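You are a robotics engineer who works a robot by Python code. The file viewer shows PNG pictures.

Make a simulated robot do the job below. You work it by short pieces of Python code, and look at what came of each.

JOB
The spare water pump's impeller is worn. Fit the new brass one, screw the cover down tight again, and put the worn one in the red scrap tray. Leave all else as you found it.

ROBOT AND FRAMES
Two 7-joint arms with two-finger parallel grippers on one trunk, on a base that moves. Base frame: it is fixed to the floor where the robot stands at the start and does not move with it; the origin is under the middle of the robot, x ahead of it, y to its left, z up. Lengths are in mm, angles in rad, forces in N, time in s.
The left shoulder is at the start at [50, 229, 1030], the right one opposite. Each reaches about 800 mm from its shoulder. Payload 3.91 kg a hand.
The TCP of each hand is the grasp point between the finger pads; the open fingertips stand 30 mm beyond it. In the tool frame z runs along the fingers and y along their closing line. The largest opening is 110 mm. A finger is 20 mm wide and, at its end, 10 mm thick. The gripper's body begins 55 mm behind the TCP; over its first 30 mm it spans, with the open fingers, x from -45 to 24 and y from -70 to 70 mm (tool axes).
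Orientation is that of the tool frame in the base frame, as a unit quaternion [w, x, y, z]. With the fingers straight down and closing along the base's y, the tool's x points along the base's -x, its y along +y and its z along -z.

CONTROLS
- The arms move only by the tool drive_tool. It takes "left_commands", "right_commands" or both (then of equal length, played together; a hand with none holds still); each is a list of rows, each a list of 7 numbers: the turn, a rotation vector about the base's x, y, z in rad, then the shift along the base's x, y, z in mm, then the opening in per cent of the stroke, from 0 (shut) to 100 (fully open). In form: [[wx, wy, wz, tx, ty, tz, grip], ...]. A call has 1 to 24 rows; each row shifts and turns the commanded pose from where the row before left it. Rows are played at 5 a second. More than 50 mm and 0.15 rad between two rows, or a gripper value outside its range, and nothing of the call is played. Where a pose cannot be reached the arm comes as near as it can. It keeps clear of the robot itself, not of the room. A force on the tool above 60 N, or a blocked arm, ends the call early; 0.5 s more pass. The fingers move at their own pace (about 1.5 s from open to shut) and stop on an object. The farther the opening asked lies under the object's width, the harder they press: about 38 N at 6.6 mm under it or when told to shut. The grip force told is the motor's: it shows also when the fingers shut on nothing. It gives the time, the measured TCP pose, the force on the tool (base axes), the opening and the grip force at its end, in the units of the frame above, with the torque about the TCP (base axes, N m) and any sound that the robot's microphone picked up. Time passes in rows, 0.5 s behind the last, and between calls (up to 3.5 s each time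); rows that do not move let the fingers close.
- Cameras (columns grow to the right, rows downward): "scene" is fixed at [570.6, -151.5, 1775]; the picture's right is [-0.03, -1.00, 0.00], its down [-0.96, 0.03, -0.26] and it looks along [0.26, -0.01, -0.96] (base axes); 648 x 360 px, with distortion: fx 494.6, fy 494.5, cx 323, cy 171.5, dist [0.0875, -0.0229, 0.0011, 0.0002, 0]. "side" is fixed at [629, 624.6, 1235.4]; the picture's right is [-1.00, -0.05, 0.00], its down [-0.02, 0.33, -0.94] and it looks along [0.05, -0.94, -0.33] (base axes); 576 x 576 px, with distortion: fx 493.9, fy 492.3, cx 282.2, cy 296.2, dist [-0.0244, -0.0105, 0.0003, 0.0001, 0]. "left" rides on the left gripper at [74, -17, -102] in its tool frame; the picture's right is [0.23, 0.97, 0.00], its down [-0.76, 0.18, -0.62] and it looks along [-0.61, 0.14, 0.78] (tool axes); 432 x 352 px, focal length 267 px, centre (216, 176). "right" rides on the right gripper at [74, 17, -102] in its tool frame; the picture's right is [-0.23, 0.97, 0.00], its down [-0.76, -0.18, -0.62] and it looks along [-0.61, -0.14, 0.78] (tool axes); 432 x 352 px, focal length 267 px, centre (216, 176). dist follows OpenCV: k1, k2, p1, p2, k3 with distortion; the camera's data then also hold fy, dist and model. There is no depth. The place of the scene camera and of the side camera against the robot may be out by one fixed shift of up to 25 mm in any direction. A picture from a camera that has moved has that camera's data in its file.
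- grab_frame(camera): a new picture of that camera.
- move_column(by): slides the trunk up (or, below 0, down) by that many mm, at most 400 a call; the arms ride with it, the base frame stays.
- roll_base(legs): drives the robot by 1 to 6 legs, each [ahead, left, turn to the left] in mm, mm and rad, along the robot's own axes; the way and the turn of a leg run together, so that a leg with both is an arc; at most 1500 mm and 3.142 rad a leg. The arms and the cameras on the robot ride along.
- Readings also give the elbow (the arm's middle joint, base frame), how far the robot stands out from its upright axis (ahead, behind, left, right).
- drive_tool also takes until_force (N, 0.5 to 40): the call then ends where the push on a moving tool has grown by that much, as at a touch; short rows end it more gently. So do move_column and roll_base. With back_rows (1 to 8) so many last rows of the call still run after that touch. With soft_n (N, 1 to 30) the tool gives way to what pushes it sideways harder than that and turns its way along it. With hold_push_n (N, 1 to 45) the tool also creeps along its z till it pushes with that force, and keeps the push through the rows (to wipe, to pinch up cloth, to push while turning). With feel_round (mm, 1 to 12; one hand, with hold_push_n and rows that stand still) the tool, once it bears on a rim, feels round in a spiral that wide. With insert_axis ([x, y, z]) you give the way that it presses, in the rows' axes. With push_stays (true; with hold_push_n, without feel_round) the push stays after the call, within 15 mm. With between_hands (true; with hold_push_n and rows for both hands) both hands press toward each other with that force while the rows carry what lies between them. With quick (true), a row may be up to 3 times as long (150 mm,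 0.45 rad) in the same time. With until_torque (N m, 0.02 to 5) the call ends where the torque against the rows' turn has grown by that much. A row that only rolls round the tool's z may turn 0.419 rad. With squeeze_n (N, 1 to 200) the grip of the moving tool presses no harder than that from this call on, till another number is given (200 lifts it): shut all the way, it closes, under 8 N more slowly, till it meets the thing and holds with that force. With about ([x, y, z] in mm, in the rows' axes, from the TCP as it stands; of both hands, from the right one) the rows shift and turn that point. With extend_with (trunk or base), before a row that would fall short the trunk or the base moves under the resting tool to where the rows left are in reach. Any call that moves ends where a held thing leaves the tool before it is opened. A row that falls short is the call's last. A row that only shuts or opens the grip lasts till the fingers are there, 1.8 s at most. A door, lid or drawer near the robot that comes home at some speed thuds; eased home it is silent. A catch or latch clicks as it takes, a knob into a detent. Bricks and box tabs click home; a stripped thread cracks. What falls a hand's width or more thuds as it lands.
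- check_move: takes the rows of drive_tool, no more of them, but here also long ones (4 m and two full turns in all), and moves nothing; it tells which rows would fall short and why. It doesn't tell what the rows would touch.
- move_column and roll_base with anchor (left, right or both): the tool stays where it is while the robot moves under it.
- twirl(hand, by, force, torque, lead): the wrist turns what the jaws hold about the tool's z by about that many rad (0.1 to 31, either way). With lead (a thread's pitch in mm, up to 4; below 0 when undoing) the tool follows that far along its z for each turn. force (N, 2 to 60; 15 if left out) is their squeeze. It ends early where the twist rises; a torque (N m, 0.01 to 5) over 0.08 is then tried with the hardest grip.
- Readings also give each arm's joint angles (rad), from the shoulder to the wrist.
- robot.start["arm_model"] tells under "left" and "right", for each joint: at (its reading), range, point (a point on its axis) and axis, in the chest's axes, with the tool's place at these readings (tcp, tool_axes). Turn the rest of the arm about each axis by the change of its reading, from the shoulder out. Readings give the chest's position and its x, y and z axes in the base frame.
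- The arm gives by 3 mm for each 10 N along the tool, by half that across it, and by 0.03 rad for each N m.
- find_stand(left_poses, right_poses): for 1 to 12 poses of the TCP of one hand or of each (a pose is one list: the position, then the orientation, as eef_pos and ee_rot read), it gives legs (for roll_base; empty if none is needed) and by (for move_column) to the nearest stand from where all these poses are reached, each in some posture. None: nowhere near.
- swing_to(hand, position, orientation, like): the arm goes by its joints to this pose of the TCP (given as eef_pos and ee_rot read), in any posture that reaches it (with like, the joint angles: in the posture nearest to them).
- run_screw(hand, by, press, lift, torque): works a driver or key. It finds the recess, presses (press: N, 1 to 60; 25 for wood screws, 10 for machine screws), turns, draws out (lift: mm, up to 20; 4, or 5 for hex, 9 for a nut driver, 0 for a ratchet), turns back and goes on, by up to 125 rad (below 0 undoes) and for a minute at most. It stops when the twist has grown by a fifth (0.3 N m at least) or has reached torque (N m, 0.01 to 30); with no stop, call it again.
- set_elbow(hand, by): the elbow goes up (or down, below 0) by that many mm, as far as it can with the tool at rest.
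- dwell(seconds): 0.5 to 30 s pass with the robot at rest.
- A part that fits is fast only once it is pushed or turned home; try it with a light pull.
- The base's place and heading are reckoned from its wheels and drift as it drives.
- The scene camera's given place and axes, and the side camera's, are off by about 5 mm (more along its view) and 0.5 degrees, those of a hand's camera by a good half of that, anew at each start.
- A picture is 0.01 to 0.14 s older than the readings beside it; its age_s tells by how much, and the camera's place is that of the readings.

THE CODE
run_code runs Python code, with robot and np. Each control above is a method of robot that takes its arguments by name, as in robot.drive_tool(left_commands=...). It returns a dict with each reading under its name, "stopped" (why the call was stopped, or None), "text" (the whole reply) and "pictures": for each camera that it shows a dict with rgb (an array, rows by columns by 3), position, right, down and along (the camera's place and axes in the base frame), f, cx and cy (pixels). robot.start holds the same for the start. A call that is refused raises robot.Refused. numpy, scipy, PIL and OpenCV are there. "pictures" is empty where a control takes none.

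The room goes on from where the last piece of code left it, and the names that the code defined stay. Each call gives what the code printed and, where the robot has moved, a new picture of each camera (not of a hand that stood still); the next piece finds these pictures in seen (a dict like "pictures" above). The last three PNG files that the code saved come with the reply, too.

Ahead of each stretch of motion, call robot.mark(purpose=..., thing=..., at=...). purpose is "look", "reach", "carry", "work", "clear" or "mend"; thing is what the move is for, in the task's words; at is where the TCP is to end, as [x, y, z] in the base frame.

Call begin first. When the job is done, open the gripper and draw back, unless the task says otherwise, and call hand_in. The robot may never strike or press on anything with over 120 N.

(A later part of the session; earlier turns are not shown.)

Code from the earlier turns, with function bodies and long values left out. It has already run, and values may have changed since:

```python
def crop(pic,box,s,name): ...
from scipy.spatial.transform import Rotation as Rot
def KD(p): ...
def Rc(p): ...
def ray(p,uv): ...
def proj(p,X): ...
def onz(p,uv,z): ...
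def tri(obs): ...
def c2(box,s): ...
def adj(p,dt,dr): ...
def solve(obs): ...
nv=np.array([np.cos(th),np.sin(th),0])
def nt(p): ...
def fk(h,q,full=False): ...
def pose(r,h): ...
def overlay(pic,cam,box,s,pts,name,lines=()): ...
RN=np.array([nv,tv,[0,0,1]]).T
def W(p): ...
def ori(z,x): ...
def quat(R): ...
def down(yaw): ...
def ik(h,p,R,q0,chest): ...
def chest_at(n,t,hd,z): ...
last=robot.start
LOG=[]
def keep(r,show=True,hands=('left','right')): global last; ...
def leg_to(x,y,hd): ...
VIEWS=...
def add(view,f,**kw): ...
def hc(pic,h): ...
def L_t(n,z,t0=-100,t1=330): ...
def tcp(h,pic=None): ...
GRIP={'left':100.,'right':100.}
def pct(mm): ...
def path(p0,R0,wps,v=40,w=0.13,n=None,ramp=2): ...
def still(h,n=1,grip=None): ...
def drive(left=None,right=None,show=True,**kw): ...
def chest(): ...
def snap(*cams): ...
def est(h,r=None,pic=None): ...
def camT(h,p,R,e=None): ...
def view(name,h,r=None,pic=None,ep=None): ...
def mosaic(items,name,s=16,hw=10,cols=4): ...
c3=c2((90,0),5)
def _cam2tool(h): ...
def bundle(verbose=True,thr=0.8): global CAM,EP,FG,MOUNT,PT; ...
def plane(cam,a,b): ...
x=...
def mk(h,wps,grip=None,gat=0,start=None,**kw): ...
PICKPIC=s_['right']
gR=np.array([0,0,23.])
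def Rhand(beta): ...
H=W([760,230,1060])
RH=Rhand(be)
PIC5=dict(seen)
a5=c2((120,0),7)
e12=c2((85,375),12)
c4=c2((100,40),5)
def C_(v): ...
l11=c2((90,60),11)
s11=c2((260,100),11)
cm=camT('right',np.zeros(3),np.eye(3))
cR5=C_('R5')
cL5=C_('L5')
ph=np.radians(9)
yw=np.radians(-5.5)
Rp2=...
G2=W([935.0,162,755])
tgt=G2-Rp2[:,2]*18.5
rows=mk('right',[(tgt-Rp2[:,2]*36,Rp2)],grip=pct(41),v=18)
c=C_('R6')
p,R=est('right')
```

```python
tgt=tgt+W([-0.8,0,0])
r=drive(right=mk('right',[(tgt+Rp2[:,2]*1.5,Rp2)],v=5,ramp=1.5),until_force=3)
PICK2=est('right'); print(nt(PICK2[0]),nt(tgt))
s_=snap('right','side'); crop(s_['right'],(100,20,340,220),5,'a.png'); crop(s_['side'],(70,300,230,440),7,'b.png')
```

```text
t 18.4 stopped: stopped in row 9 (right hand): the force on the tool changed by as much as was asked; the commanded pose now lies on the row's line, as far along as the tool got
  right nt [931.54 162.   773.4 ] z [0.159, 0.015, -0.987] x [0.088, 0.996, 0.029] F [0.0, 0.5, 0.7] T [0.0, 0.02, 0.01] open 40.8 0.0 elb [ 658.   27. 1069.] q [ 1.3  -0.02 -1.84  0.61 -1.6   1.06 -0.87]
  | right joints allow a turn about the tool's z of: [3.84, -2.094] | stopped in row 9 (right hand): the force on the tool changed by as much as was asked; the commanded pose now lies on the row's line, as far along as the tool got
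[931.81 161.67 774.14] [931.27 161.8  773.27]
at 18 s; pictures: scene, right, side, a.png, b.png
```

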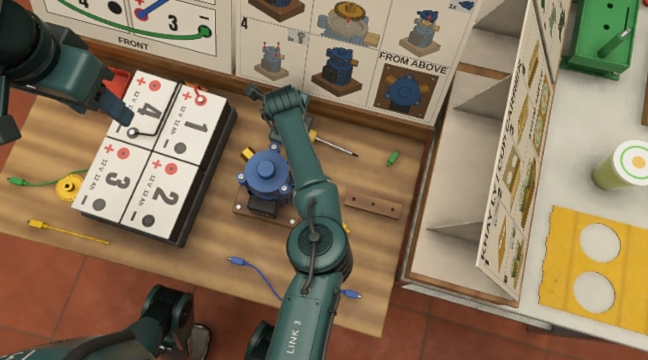

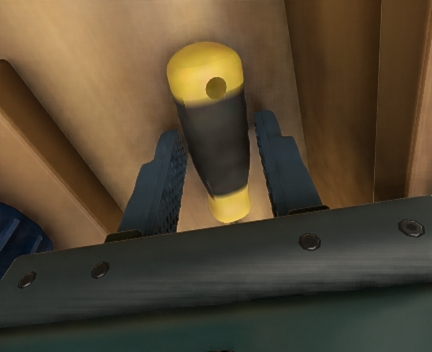

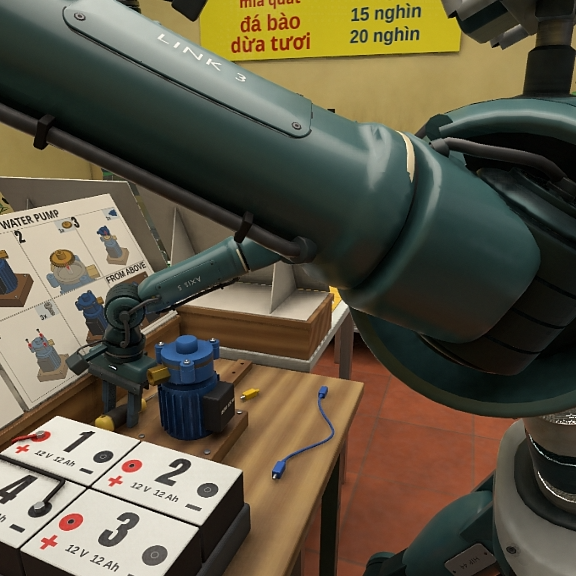

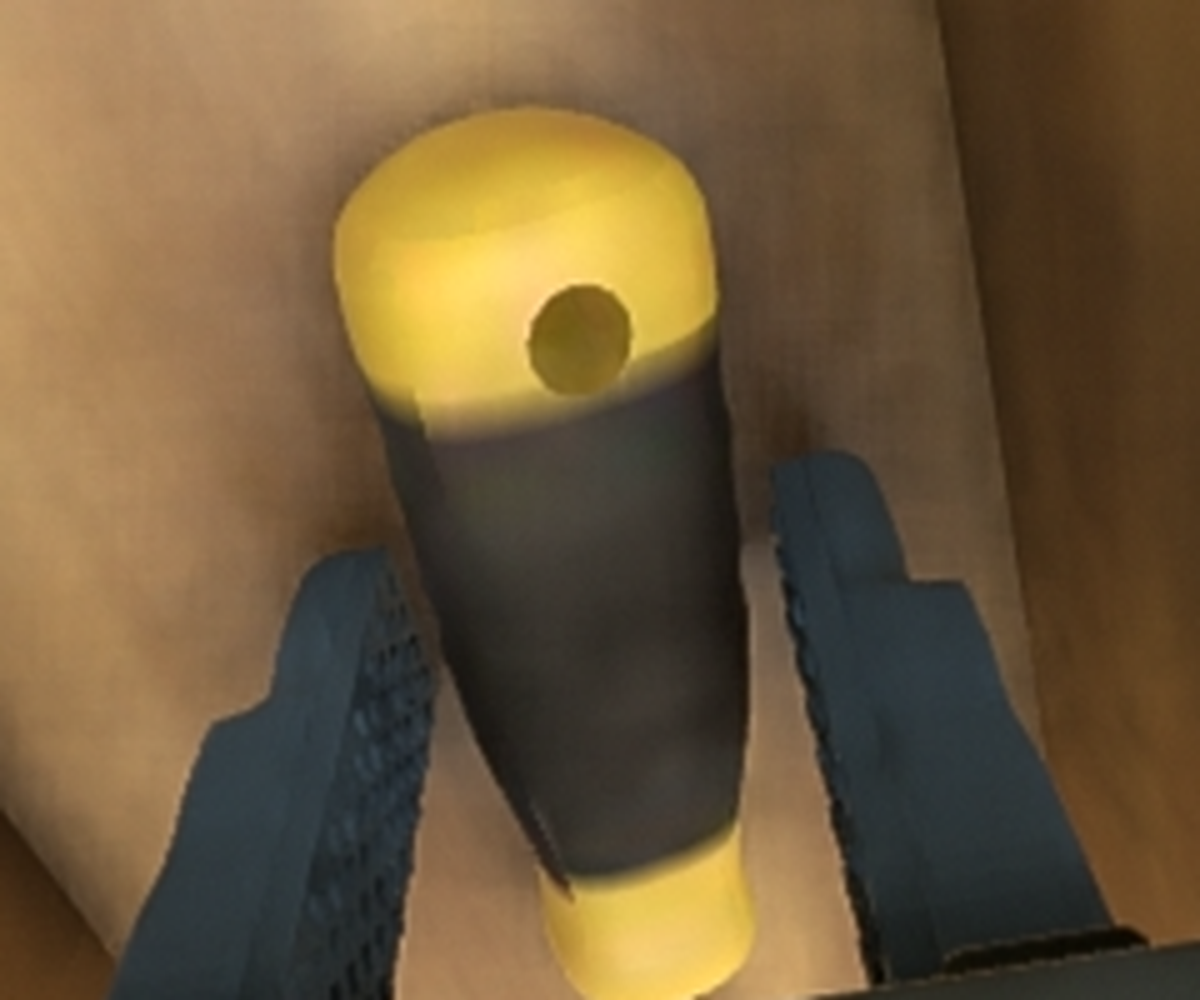

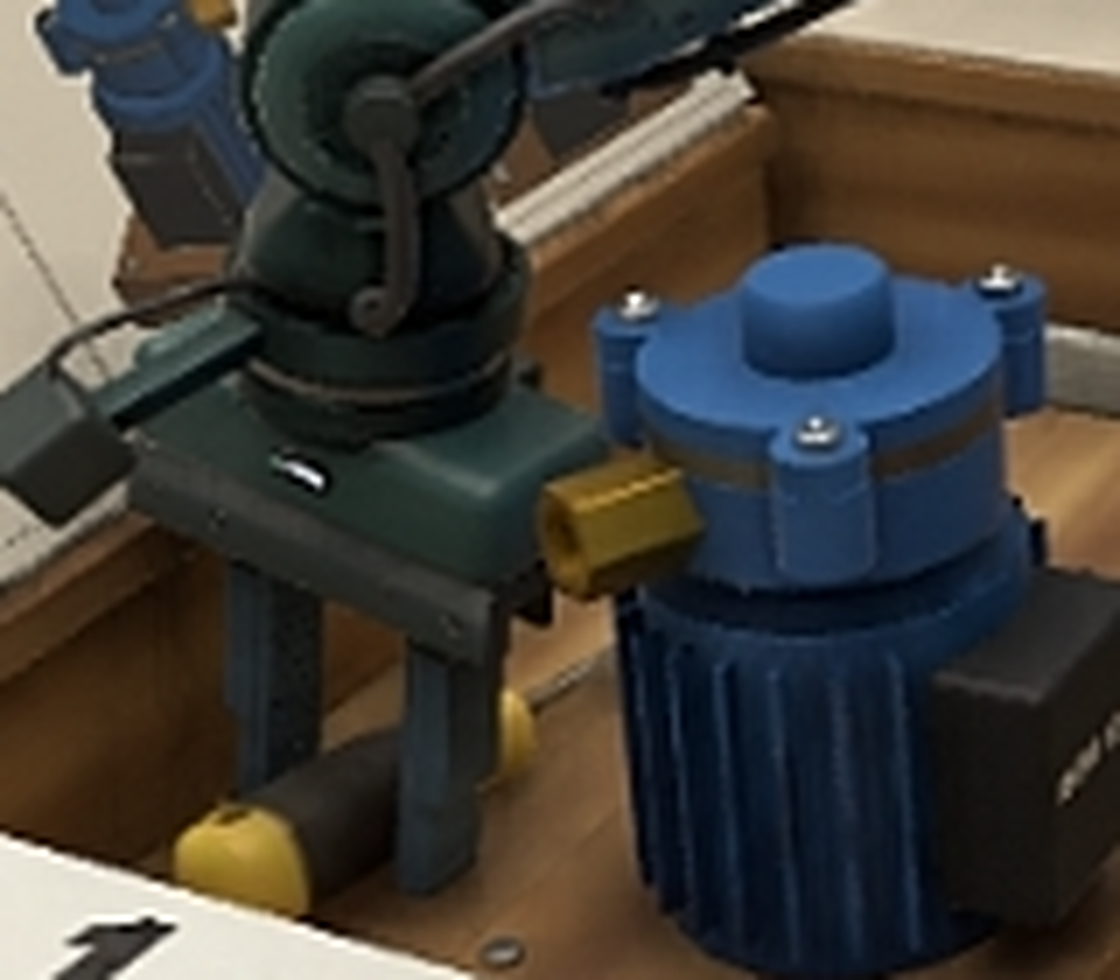

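```python
r=drive(right=still('right',1,0))
if r['right_opening']>28:
    robot.mark(purpose='carry',thing='screwdriver',at=(H-RH@gR).tolist())
    p0,R0=est('right')
    r=drive(right=mk('right',[(p0+[0,0,50],R0)],v=12))
s_=snap('right','side'); crop(s_['right'],(100,20,340,220),5,'a.png'); crop(s_['side'],(70,300,230,440),7,'b.png')
```

```text
t 18.9 stopped: None
  right nt [931.54 162.   773.4 ] z [0.159, 0.015, -0.987] x [0.088, 0.996, 0.029] F [-0.8, -0.1, -0.1] T [-0.01, 0.01, -0.02] open 33.4 38.1 elb [ 658.   27. 1069.] q [ 1.3  -0.02 -1.84  0.61 -1.6   1.06 -0.87]
  | right joints allow a turn about the tool's z of: [3.84, -2.094]
t 20.6 stopped: None
  right nt [932.18 162.3  824.9 ] z [0.159, 0.015, -0.987] x [0.09, 0.996, 0.029] F [-0.8, 0.6, -1.2] T [0.01, -0.04, -0.02] open 33.4 37.7 elb [ 665.    4. 1106.] q [ 1.4   0.06 -1.83  0.78 -1.59  1.13 -0.78]
  | right joints allow a turn about the tool's z of: [3.665, -2.094]
at 21 s; pictures: scene, right, side, a.png, b.png
```

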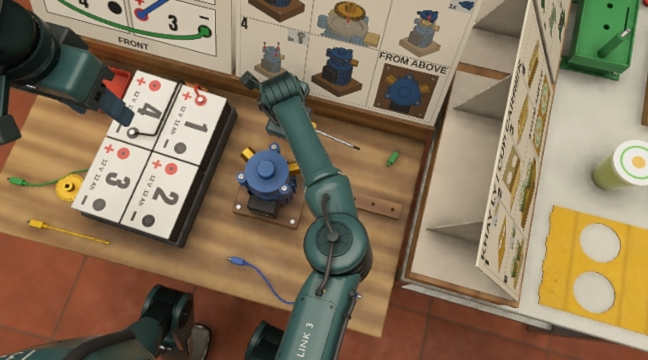

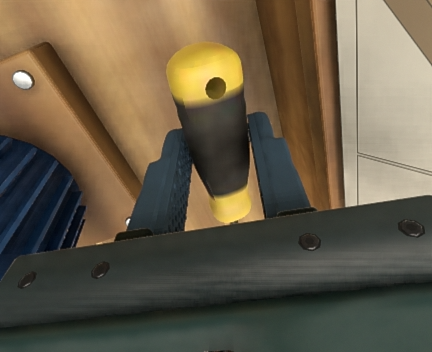

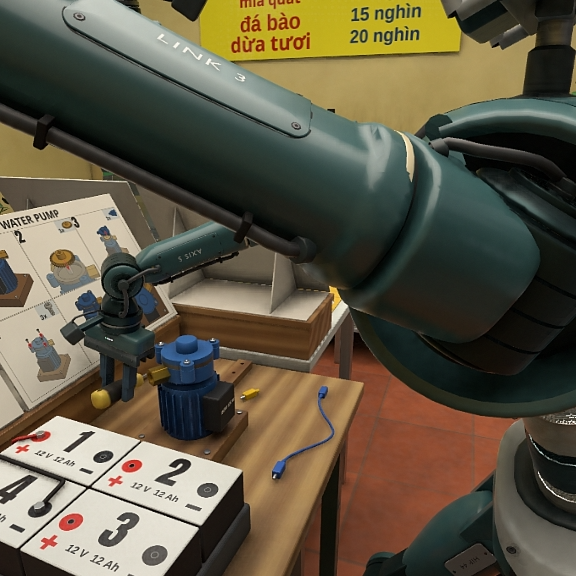

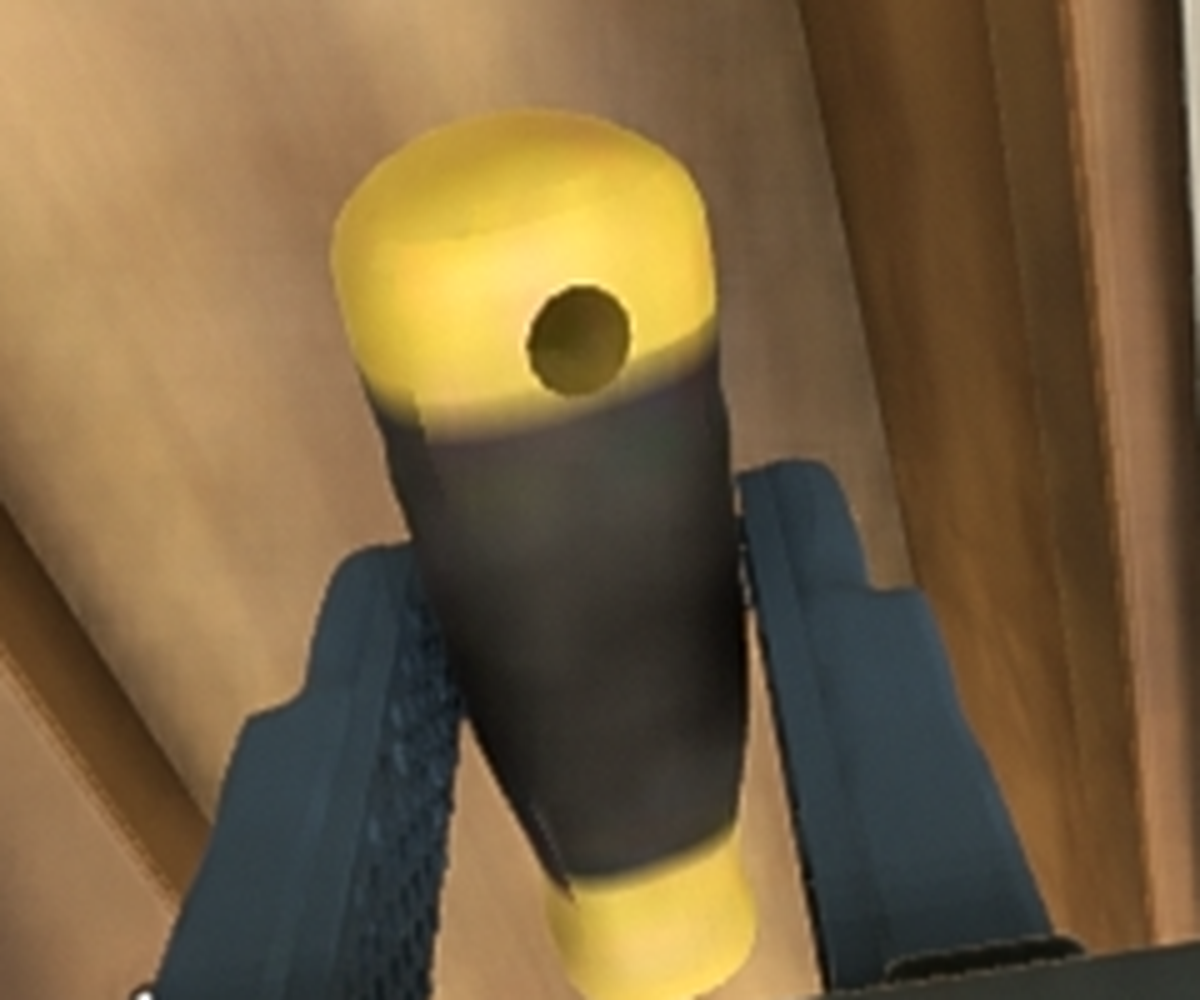

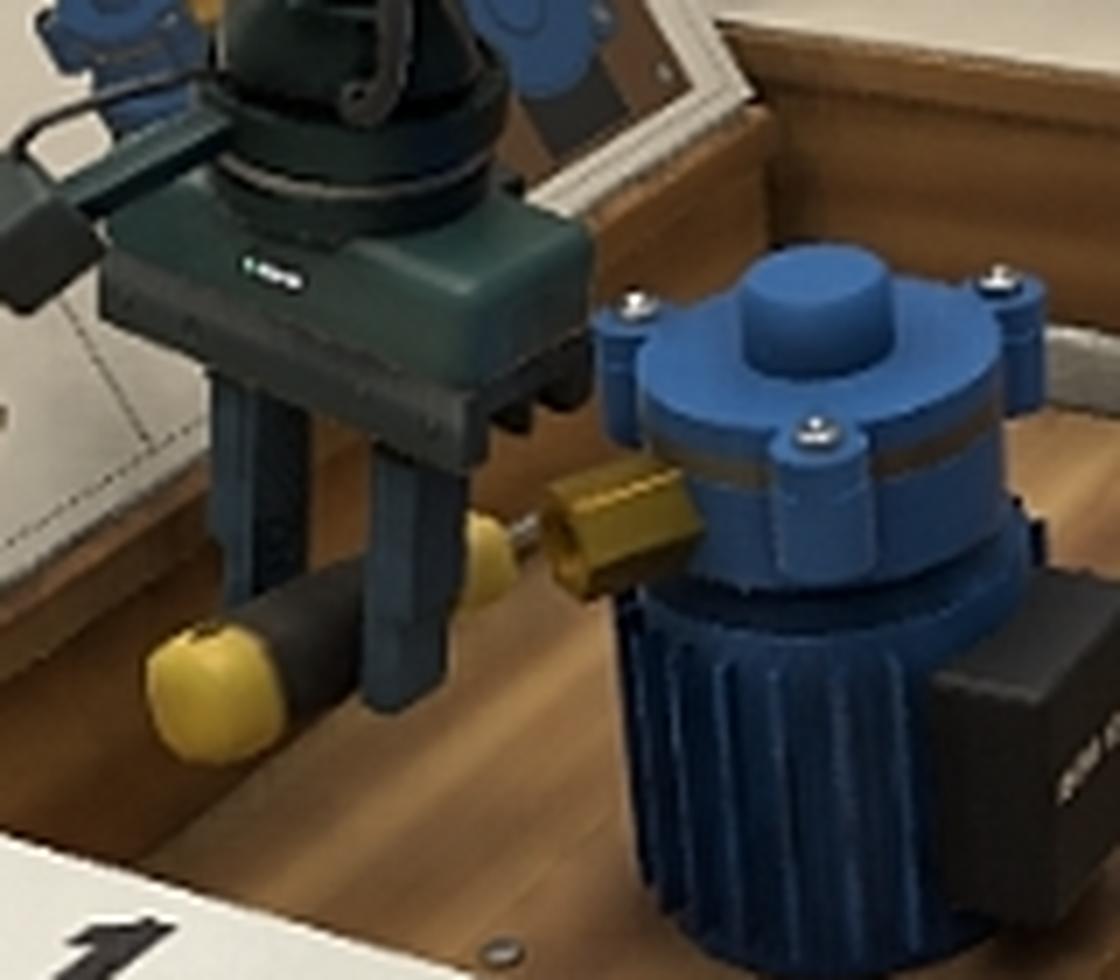

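```python
s_=snap('scene','side','right'); p0,R0=est('right')
crop(s_['scene'],(300,110,380,165),12,'a.png')
aR=np.array([-1,0,0.028]);aR/=np.linalg.norm(aR); gR=np.array([0,0,19.])
def Rhand(beta):
    b=beta-0.028; return RN@ori([0,np.sin(b),-np.cos(b)],[0,np.cos(b),np.sin(b)])
be=np.radians(45); H=W([760,240,1075]); RH=Rhand(be); aw=RH@aR; print(RN.T@aw)
RL=ori(aw,-nv)
wR=[(p0+W([-3,0,90]),R0),(W([895,170,1010]),Rhand(np.radians(12))),(H-RH@gR,RH)]
rowsR=mk('right',wR,v=28,w=.11)
rowsL=mk('left',[(H-aw*105,RL)],n=len(rowsR),ramp=4)
print(len(rowsR)); t_=robot.check_move(left_commands=rowsL,right_commands=rowsR)['text']; print(t_)
if t_.startswith('every'):
    r=drive(left=rowsL,right=rowsR)
```

```text
[ 0.   -0.71 -0.71]
15
every row is in reach
t 24.1 stopped: None
  left nt [ 760.04  315.05 1149.2 ] z [0.001, -0.705, -0.71] x [-1.0, -0.004, 0.001] F [0.4, 0.0, -0.2] T [0.01, 0.0, 0.01] open 52.1 0.2 elb [ 619.  694. 1189.] q [ 1.67  0.91 -1.29  1.9  -1.04  1.18 -2.04]
  right nt [ 760.12  227.39 1088.5 ] z [0.006, 0.682, -0.731] x [0.0, 0.731, 0.682] F [-0.1, 0.5, -1.0] T [0.06, -0.01, 0.02] open 33.4 37.6 elb [ 612. -158. 1168.] q [ 1.58  0.6  -1.38  1.79 -1.18  1.09 -0.5 ]
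  | left joints allow a turn about the tool's z of: [1.047, -5.76] | right joints allow a turn about the tool's z of: [4.538, -2.443]
at 24 s; pictures: scene, right, left, side, a.png
```

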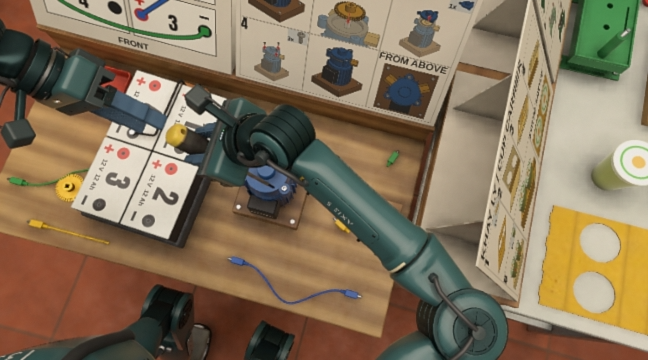

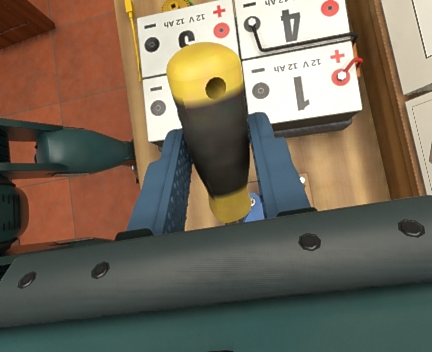

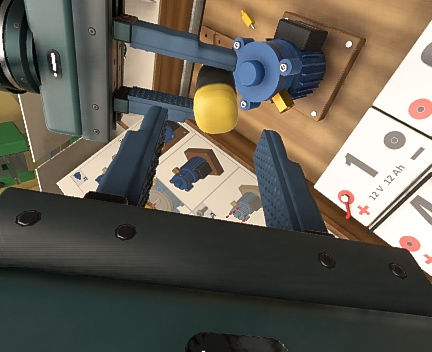

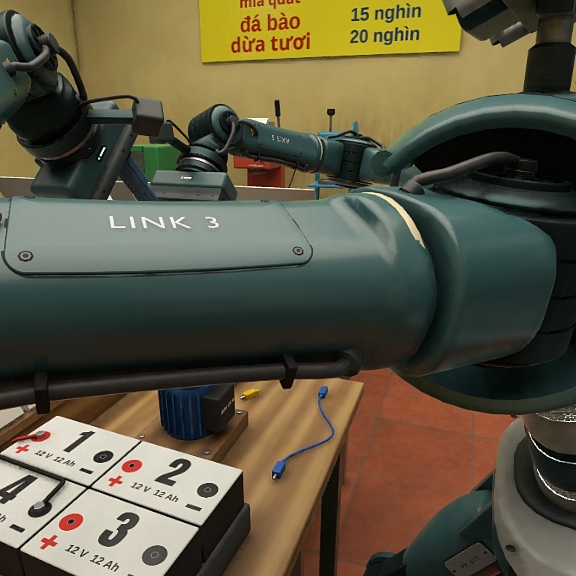

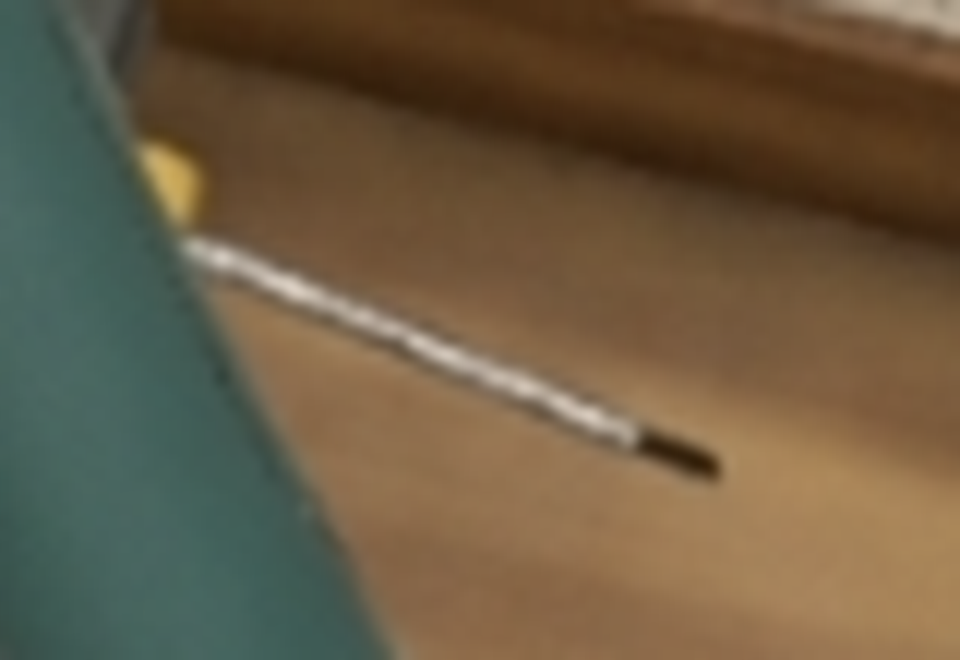

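```python
k12=c2((300,110),12)
for uv in[(720,470),(200,247)]:
    o,d=ray(CAM['S'],k12(*uv)); ol,dl=R0.T@(o-p0),R0.T@d
    print([ (ol+dl*(z-ol[2])/dl[2]) for z in(19,24)])
PIC7=dict(seen); R7=last; view('R7','right'); view('L7','left')
pR,RR=est('right'); pL,RLm=est('left')
ax=[pR+RR@(gR+aR*s) for s in(-50,0,55,157)]
overlay(PIC7['left'],C_('L7'),(130,0,330,150),7,ax,'a.png')
overlay(PIC7['right'],C_('R7'),(130,30,310,240),6,ax,'b.png')
overlay(PIC7['scene'],CAM['S'],(120,90,260,200),9,ax,'c.png')
```

```text
[array([-153.98,  -10.14,   19.  ]), array([-153.94,   -9.32,   24.  ])]
[array([-55.58,  -4.83,  19.  ]), array([-55.05,  -3.98,  24.  ])]
at 24 s; pictures: a.png, b.png, c.png
```

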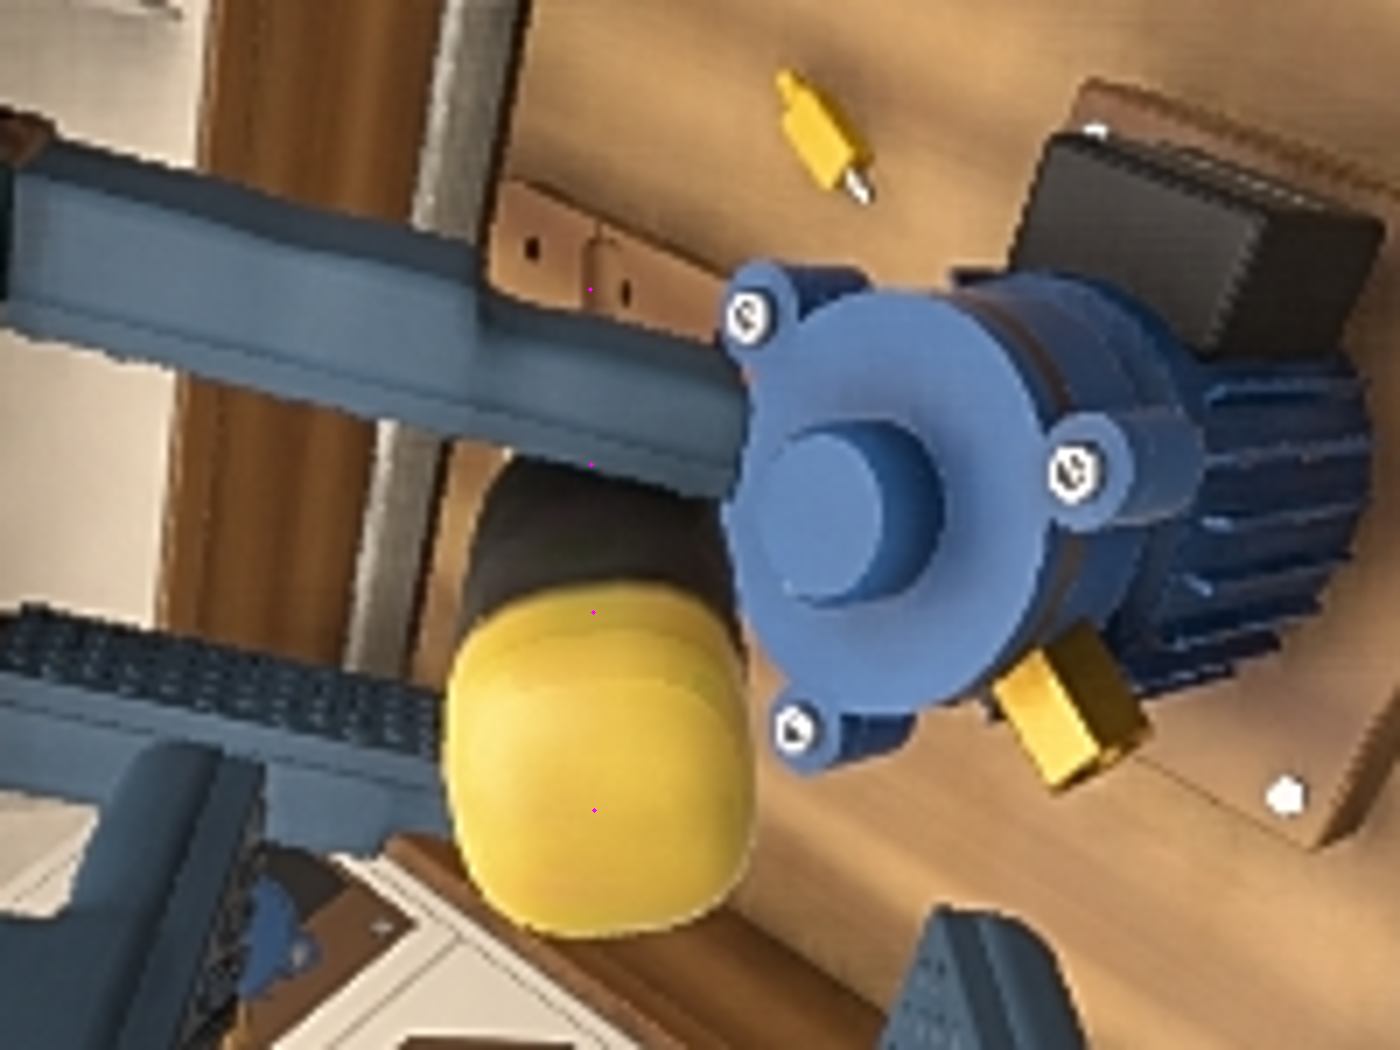

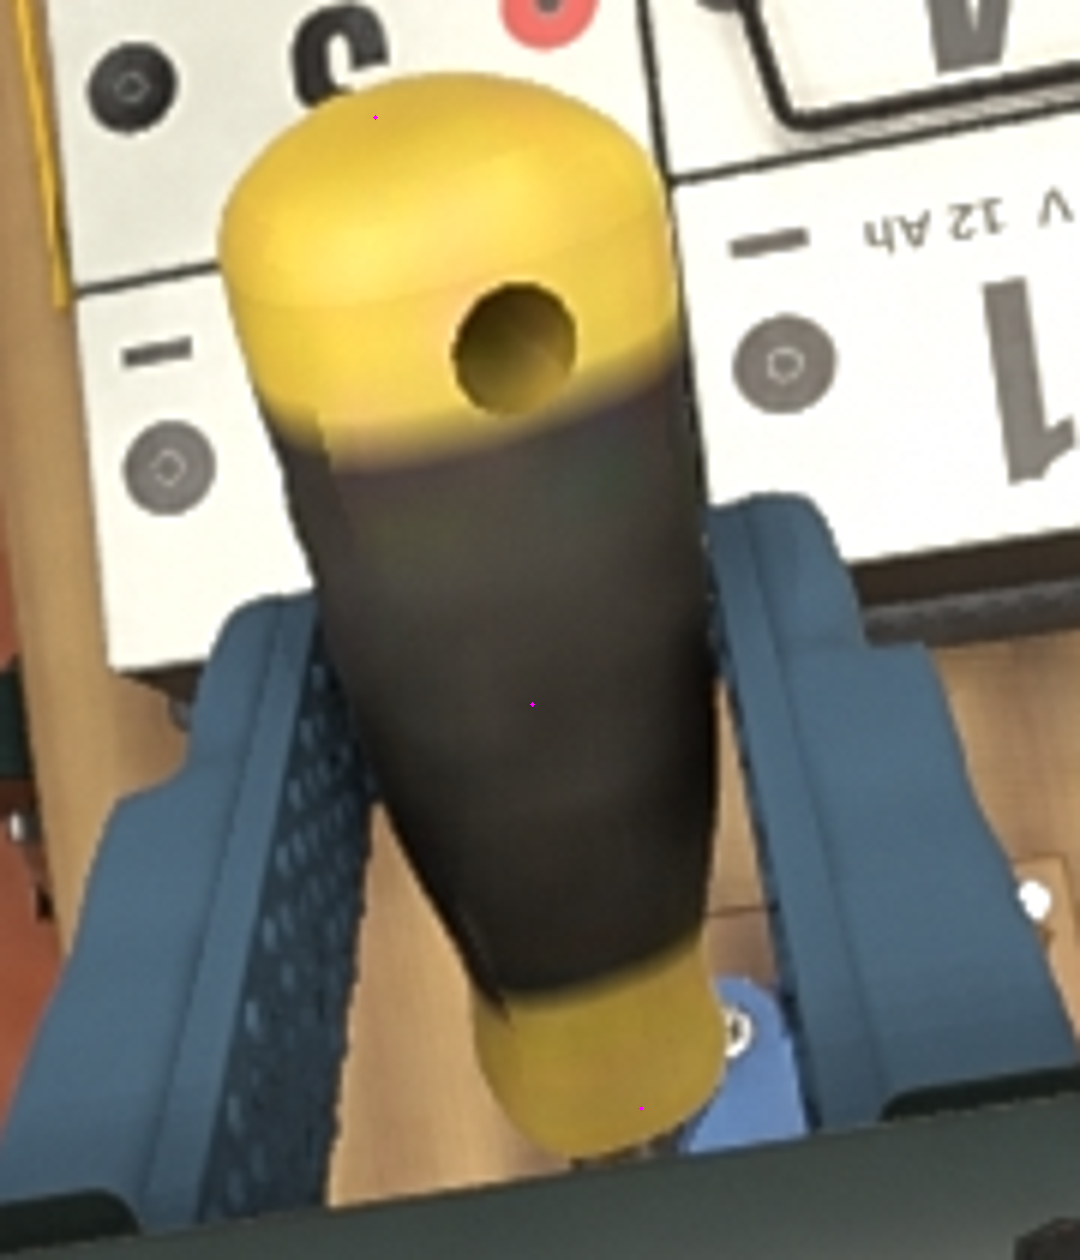

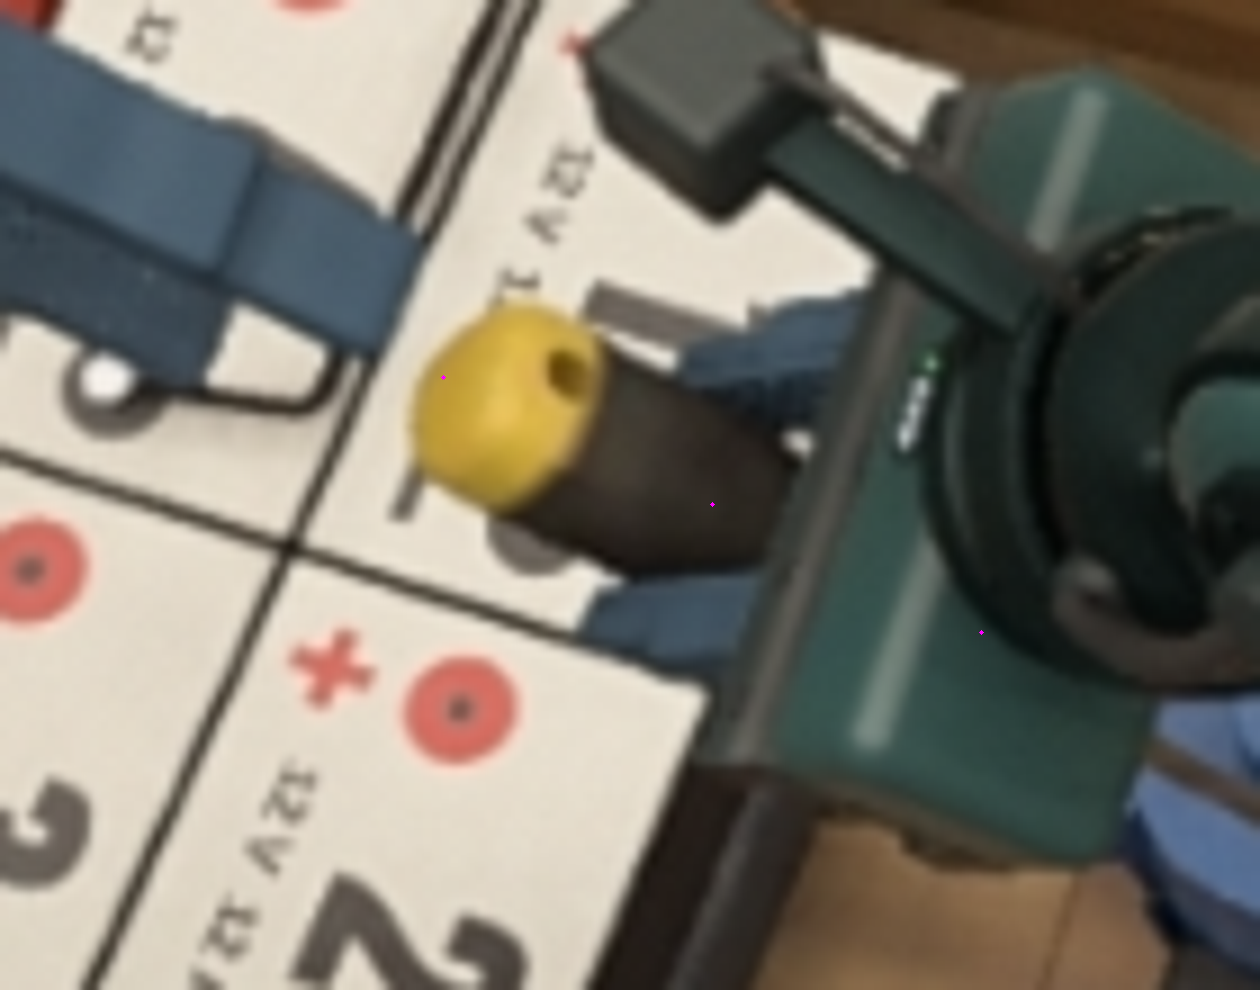

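```python
b6=c2((130,30),6); a7=c2((130,0),7)
cm=camT('right',np.zeros(3),np.eye(3))
def midray(cam,a,b):
    o,d1=ray(cam,a);_,d2=ray(cam,b); d=d1+d2; return o,d/np.linalg.norm(d),np.arccos(d1@d2)/2
def edges_row(img,v,u0,u1):
    g=img.astype(float); seg=g[v,u0:u1+1]; d=np.linalg.norm(np.diff(seg,axis=0),axis=1); i=int(np.argmax(d)); lo,hi=max(i-1,0),min(i+2,len(d)); return u0+.5+(np.arange(lo,hi)*d[lo:hi]).sum()/d[lo:hi].sum()
pts=[]
for a,b in[((222,275),(668,200)),((272,440),(688,365)),((478,1070),(724,1035)),((470,1000),(705,955))]:
    o,d,hang=midray(cm,b6(*a),b6(*b)); 
    for it in range(3):
        x=o+d*((19-0.028*(x[0] if it else 0))-o[2])/d[2]
    pts.append(x); print(x,'radius',np.sin(hang)*np.linalg.norm(x-o))
pts=np.array(pts); print(np.polyfit(pts[:,0],pts[:,1],1))
# left camera, in the right tool's frame
cL=C_('L7')
def inR(o,d): return RR.T@(o-pR),RR.T@d
for nme,uv,y in[('tip',a7(600,236),-9),]:
    o,d=inR(*ray(cL,uv)); print(nme,[o+d*(yy-o[1])/d[1] for yy in(-8,-9,-10)],o+d*(-156-o[0])/d[0])
for a,b,y in[((443,770),(757,770),2.2),((466,600),(738,600),0.3)]:
    o,d,hang=midray(cL,a7(*a),a7(*b)); o,d=inR(o,d); x=o+d*(y-o[1])/d[1]; print(x,np.sin(hang)*np.linalg.norm(x-o))
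op=33.4/2+FG[1]
for v,uv in[((9.7,-op,30),(730,503)),((9.7,op,-50),(0,0))]: print(v,(proj(cL,pR+RR@v)+.5-[130,0])*7)
lines=[[pR+RR@np.array(v) for v in[(9.7,y,-50),(9.7,y,30),(-9.7,y,30),(-9.7,y,-50)]] for y in(op,-op)]
overlay(PIC7['left'],cL,(110,0,310,150),7,[],'a.png',lines)
```

```text
[41.01  2.65 17.85] radius 16.244064114718906
[28.29  2.11 18.21] radius 16.24904301847296
[-45.22  -2.64  20.27] radius 13.237514082563306
[-34.03  -1.86  19.95] radius 12.216698810323498
[0.06 0.22]
tip [array([-161.02,   -8.  ,   23.49]), array([-155.56,   -9.  ,   23.06]), array([-150.11,  -10.  ,   22.63])] [-156.     -8.92   23.09]
[36.35  2.2  19.14] 15.56765770086673
[-5.17  0.3  20.35] 15.764000521630695
(9.7, np.float64(-18.06654750756311), 30) [737.36 503.93]
(9.7, np.float64(18.06654750756311), -50) [-57.65 664.72]
at 24 s; pictures: a.png
```

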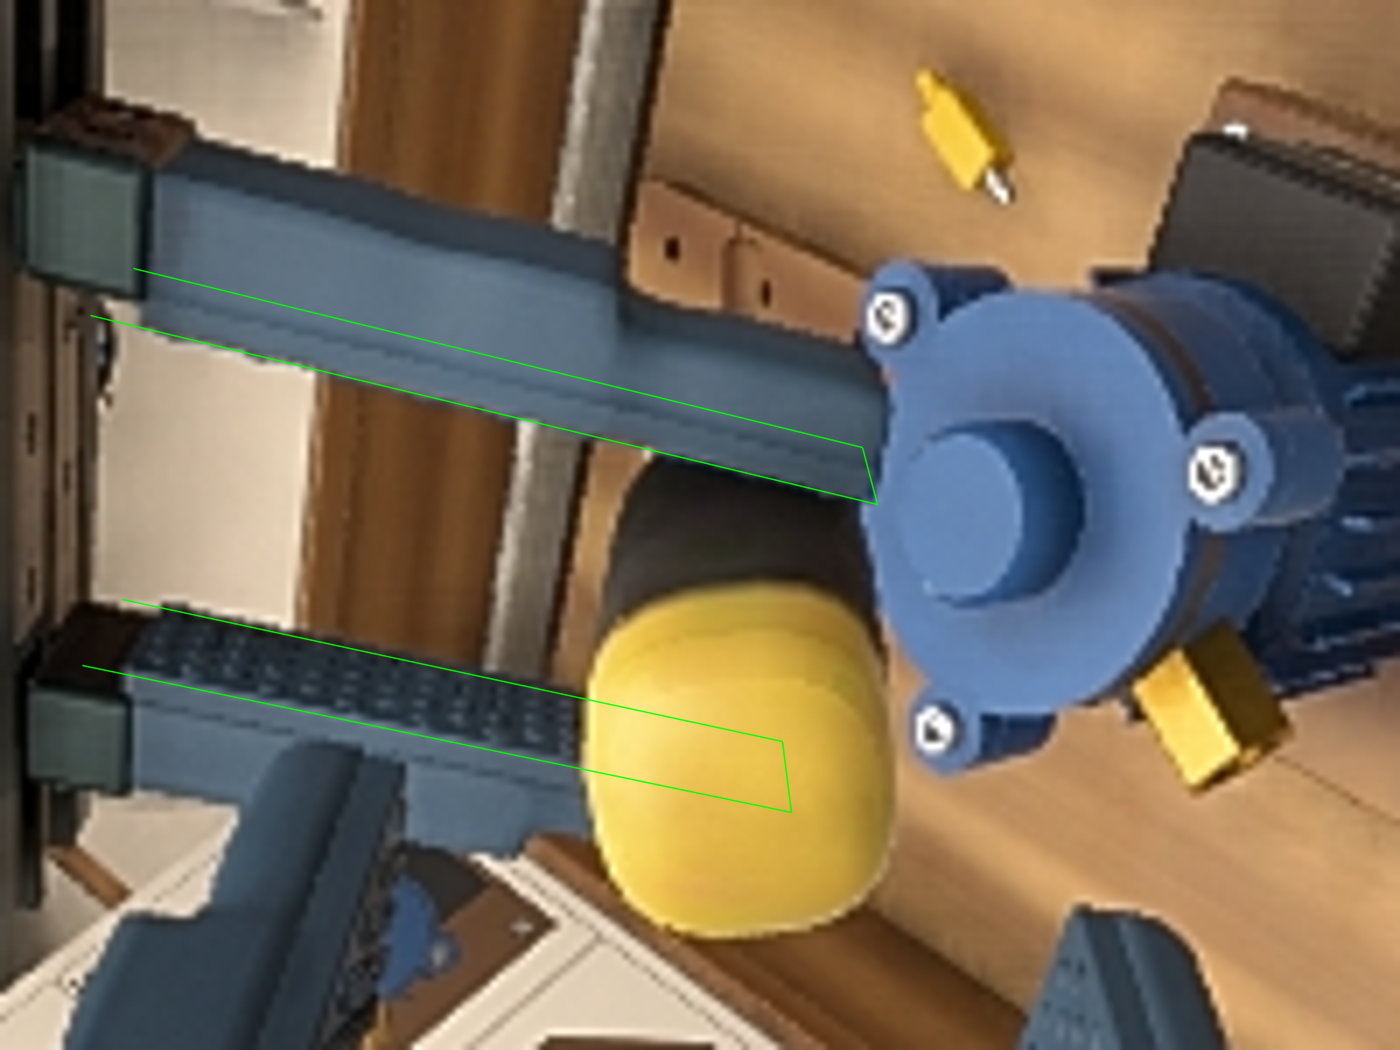

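```python
aR=np.array([-1,-0.06,0.021]);aR/=np.linalg.norm(aR); gR=np.array([0,0.2,19.8])
aw=RR@aR; RL=ori(aw,-RR[:,1]); gw=pR+RR@gR
tgt=gw-aw*6
rows=mk('left',[(gw-aw*65,RL),(tgt,RL)],v=22)
print(robot.check_move(left_commands=rows)['text'])
robot.mark(purpose='reach',thing='screwdriver',at=tgt.tolist())
r=drive(left=rows)
s_=snap('left','right'); pL,RLm=est('left',pic=s_['left']); pR,RR=est('right',pic=s_['right'])
print('axis in L:',RLm.T@(pR+RR@gR-pL),RLm.T@(RR@aR)*1e3,'tip',RLm.T@(pR+RR@(gR+aR*155.5)-pL))
cmL=camT('left',np.zeros(3),np.eye(3))
overlay(s_['left'],cmL,(130,30,310,230),6,[[0,0,161.5],[0,0,-43]],'a.png',[[np.array([0,0,z]) for z in(-40,161.5)]])
overlay(s_['right'],camT('right',pR,RR),(100,0,330,240),5,[],'b.png',[[pL+RLm@np.array([0,0,z]) for z in(-40,60)]])
```

```text
every row is in reach
t 25.8 stopped: None
  left nt [ 760.3   244.69 1078.4 ] z [-0.064, -0.716, -0.695] x [-0.998, 0.051, 0.039] F [0.4, -0.1, -0.1] T [-0.04, 0.02, 0.01] open 52.1 0.0 elb [ 653.  653. 1159.] q [ 1.55  0.74 -1.39  1.87 -1.16  1.02 -2.04]
  | left joints allow a turn about the tool's z of: [1.047, -6.109]
axis in L: [-0.35  0.27  5.92] [ -4.35   1.68 999.99] tip [ -1.02   0.53 161.42]
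at 26 s; pictures: scene, left, side, a.png, b.png
```

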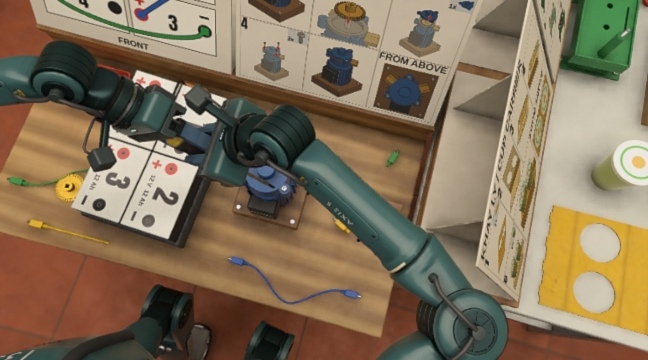

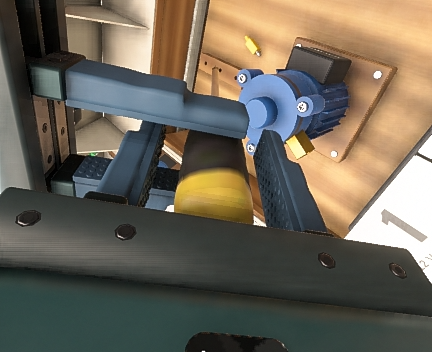

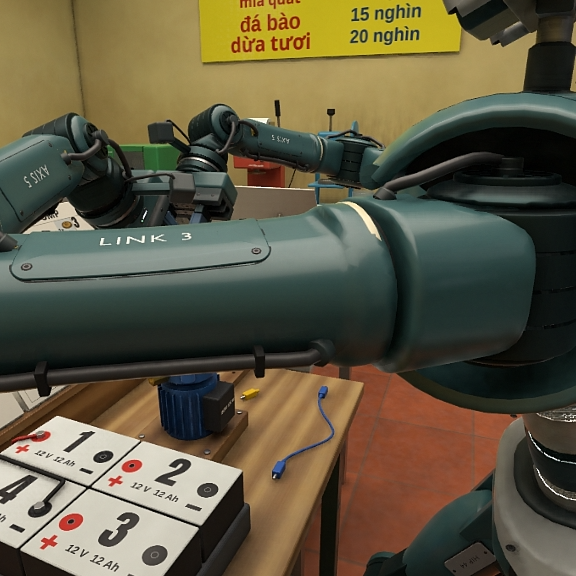

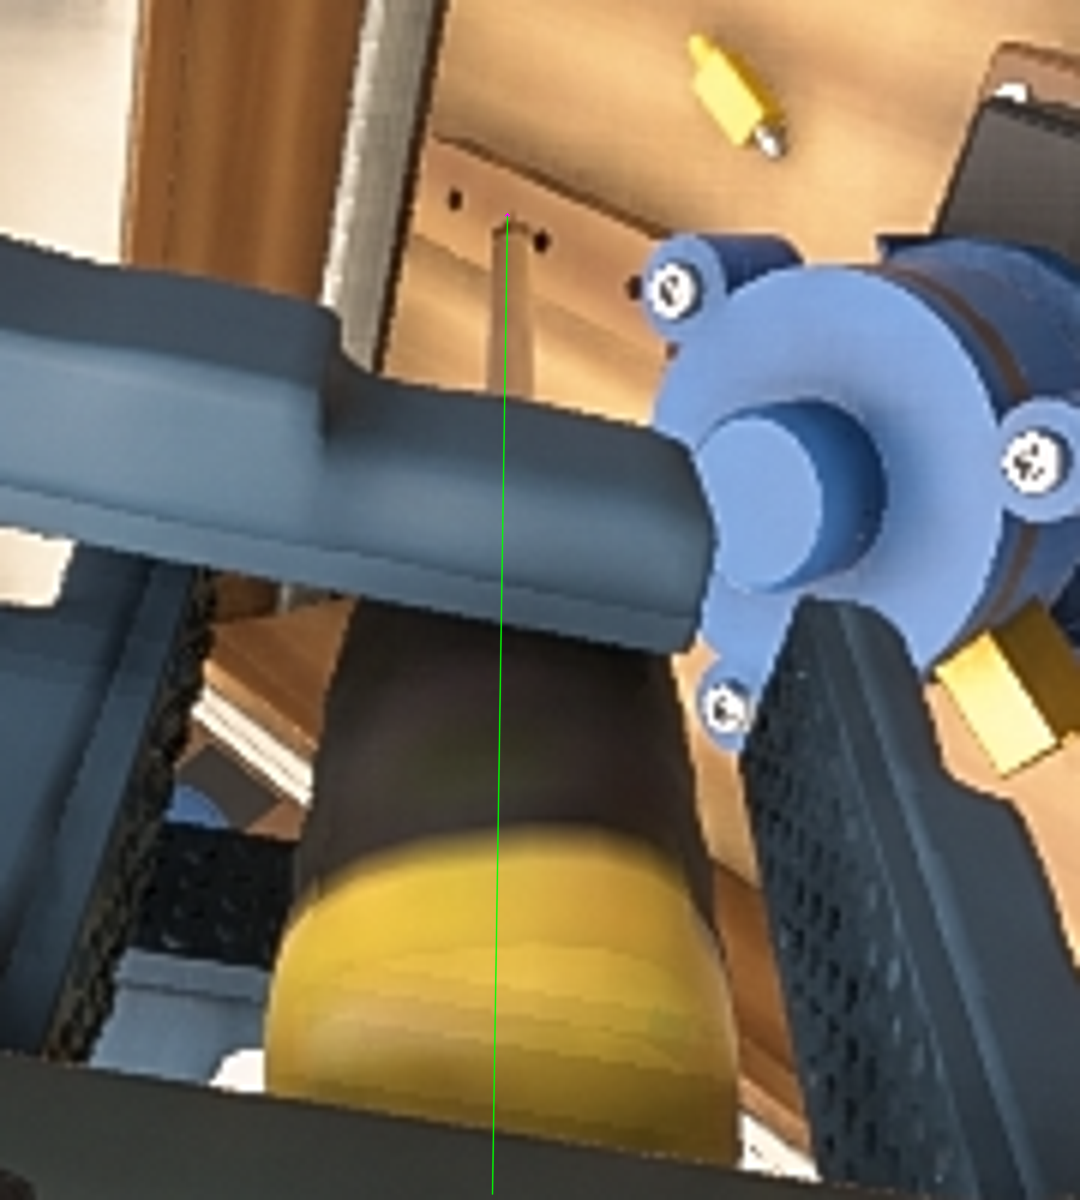

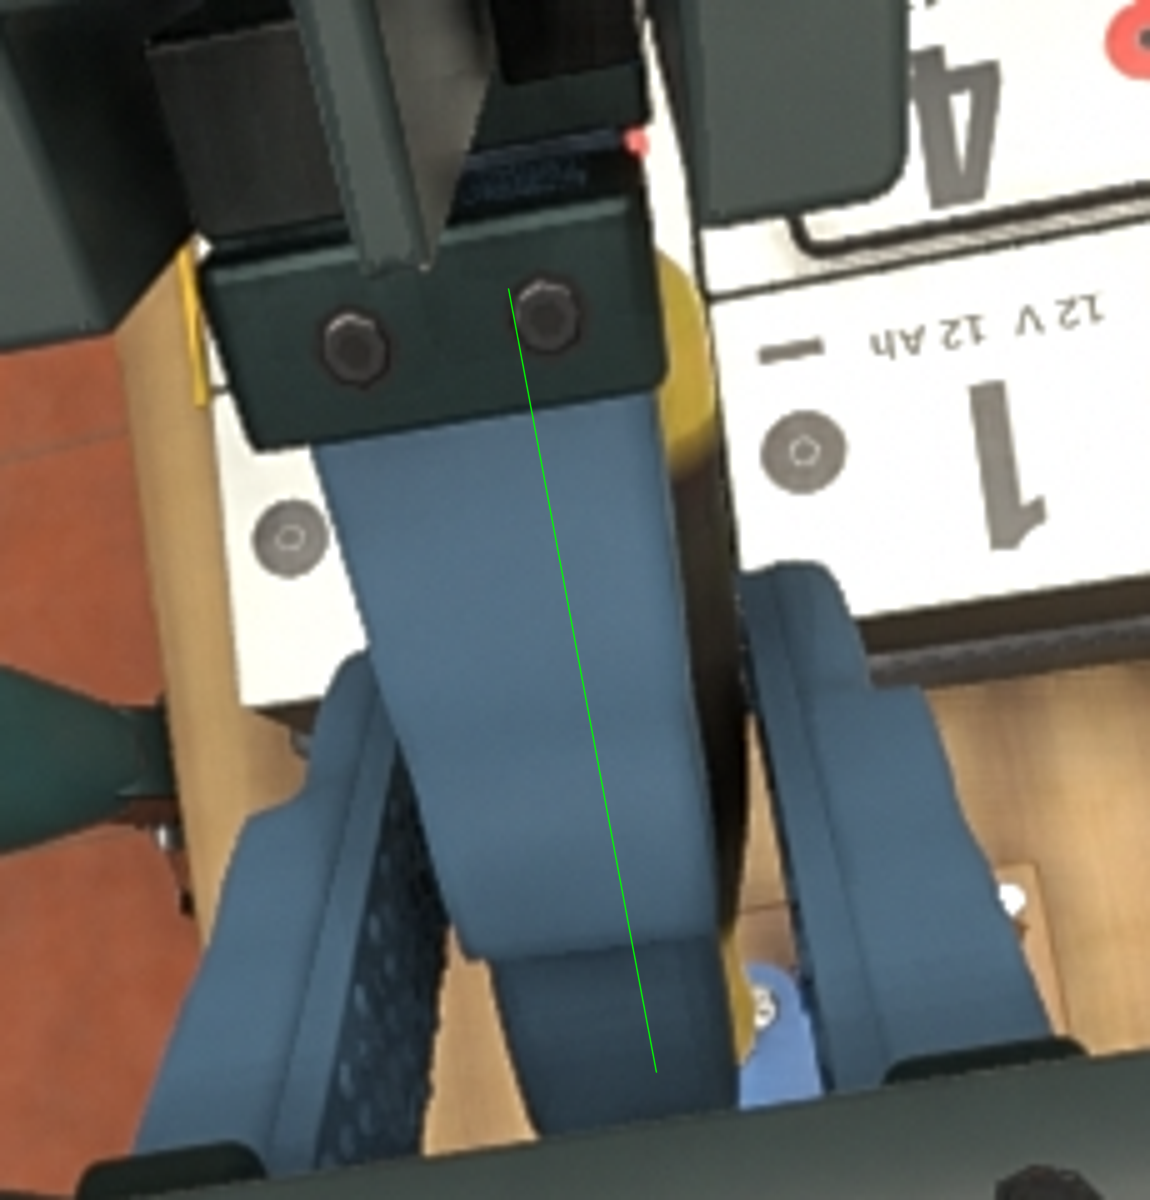

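```python
w_=RLm@np.array([0,-0.005,0]); t_=RLm@np.array([-0.4,0.2,0])
r=drive(left=[list(w_)+list(t_)+[GRIP['left']]]+still('left',1,0))
print(r['right_contact_force'],r['right_ft_torque'])
if 29<r['left_opening']<36:
    robot.mark(purpose='clear',thing='screwdriver',at=(pR-RR[:,2]*70).tolist())
    r=drive(right=still('right',1,pct(50)))
s_=snap('left','right')
overlay(s_['left'],cmL,(130,30,310,230),6,[[0,0,161.5],[0,0,-43]],'a.png',[[np.array([0,0,z]) for z in(-40,161.5)]])
```

```text
t 26.7 stopped: None
  left nt [ 761.78  244.3  1078.8 ] z [-0.059, -0.715, -0.697] x [-0.998, 0.049, 0.034] F [1.1, 0.6, 0.7] T [0.02, 0.06, 0.0] open 30.7 37.9 elb [ 653.  653. 1159.] q [ 1.55  0.74 -1.39  1.87 -1.17  1.02 -2.04]
  | left joints allow a turn about the tool's z of: [1.047, -6.109]
[-0.9, -0.4, -0.1] [-0.04, -0.01, 0.01]
t 27.3 stopped: None
  right nt [ 760.27  226.91 1088.7 ] z [-0.0, 0.689, -0.725] x [0.0, 0.725, 0.689] F [0.0, 0.6, 0.0] T [0.0, 0.0, 0.0] open 50.6 0.0 elb [ 613. -159. 1170.] q [ 1.58  0.6  -1.37  1.79 -1.18  1.09 -0.51]
  | right joints allow a turn about the tool's z of: [4.538, -2.443]
at 27 s; pictures: scene, right, left, side, a.png
```

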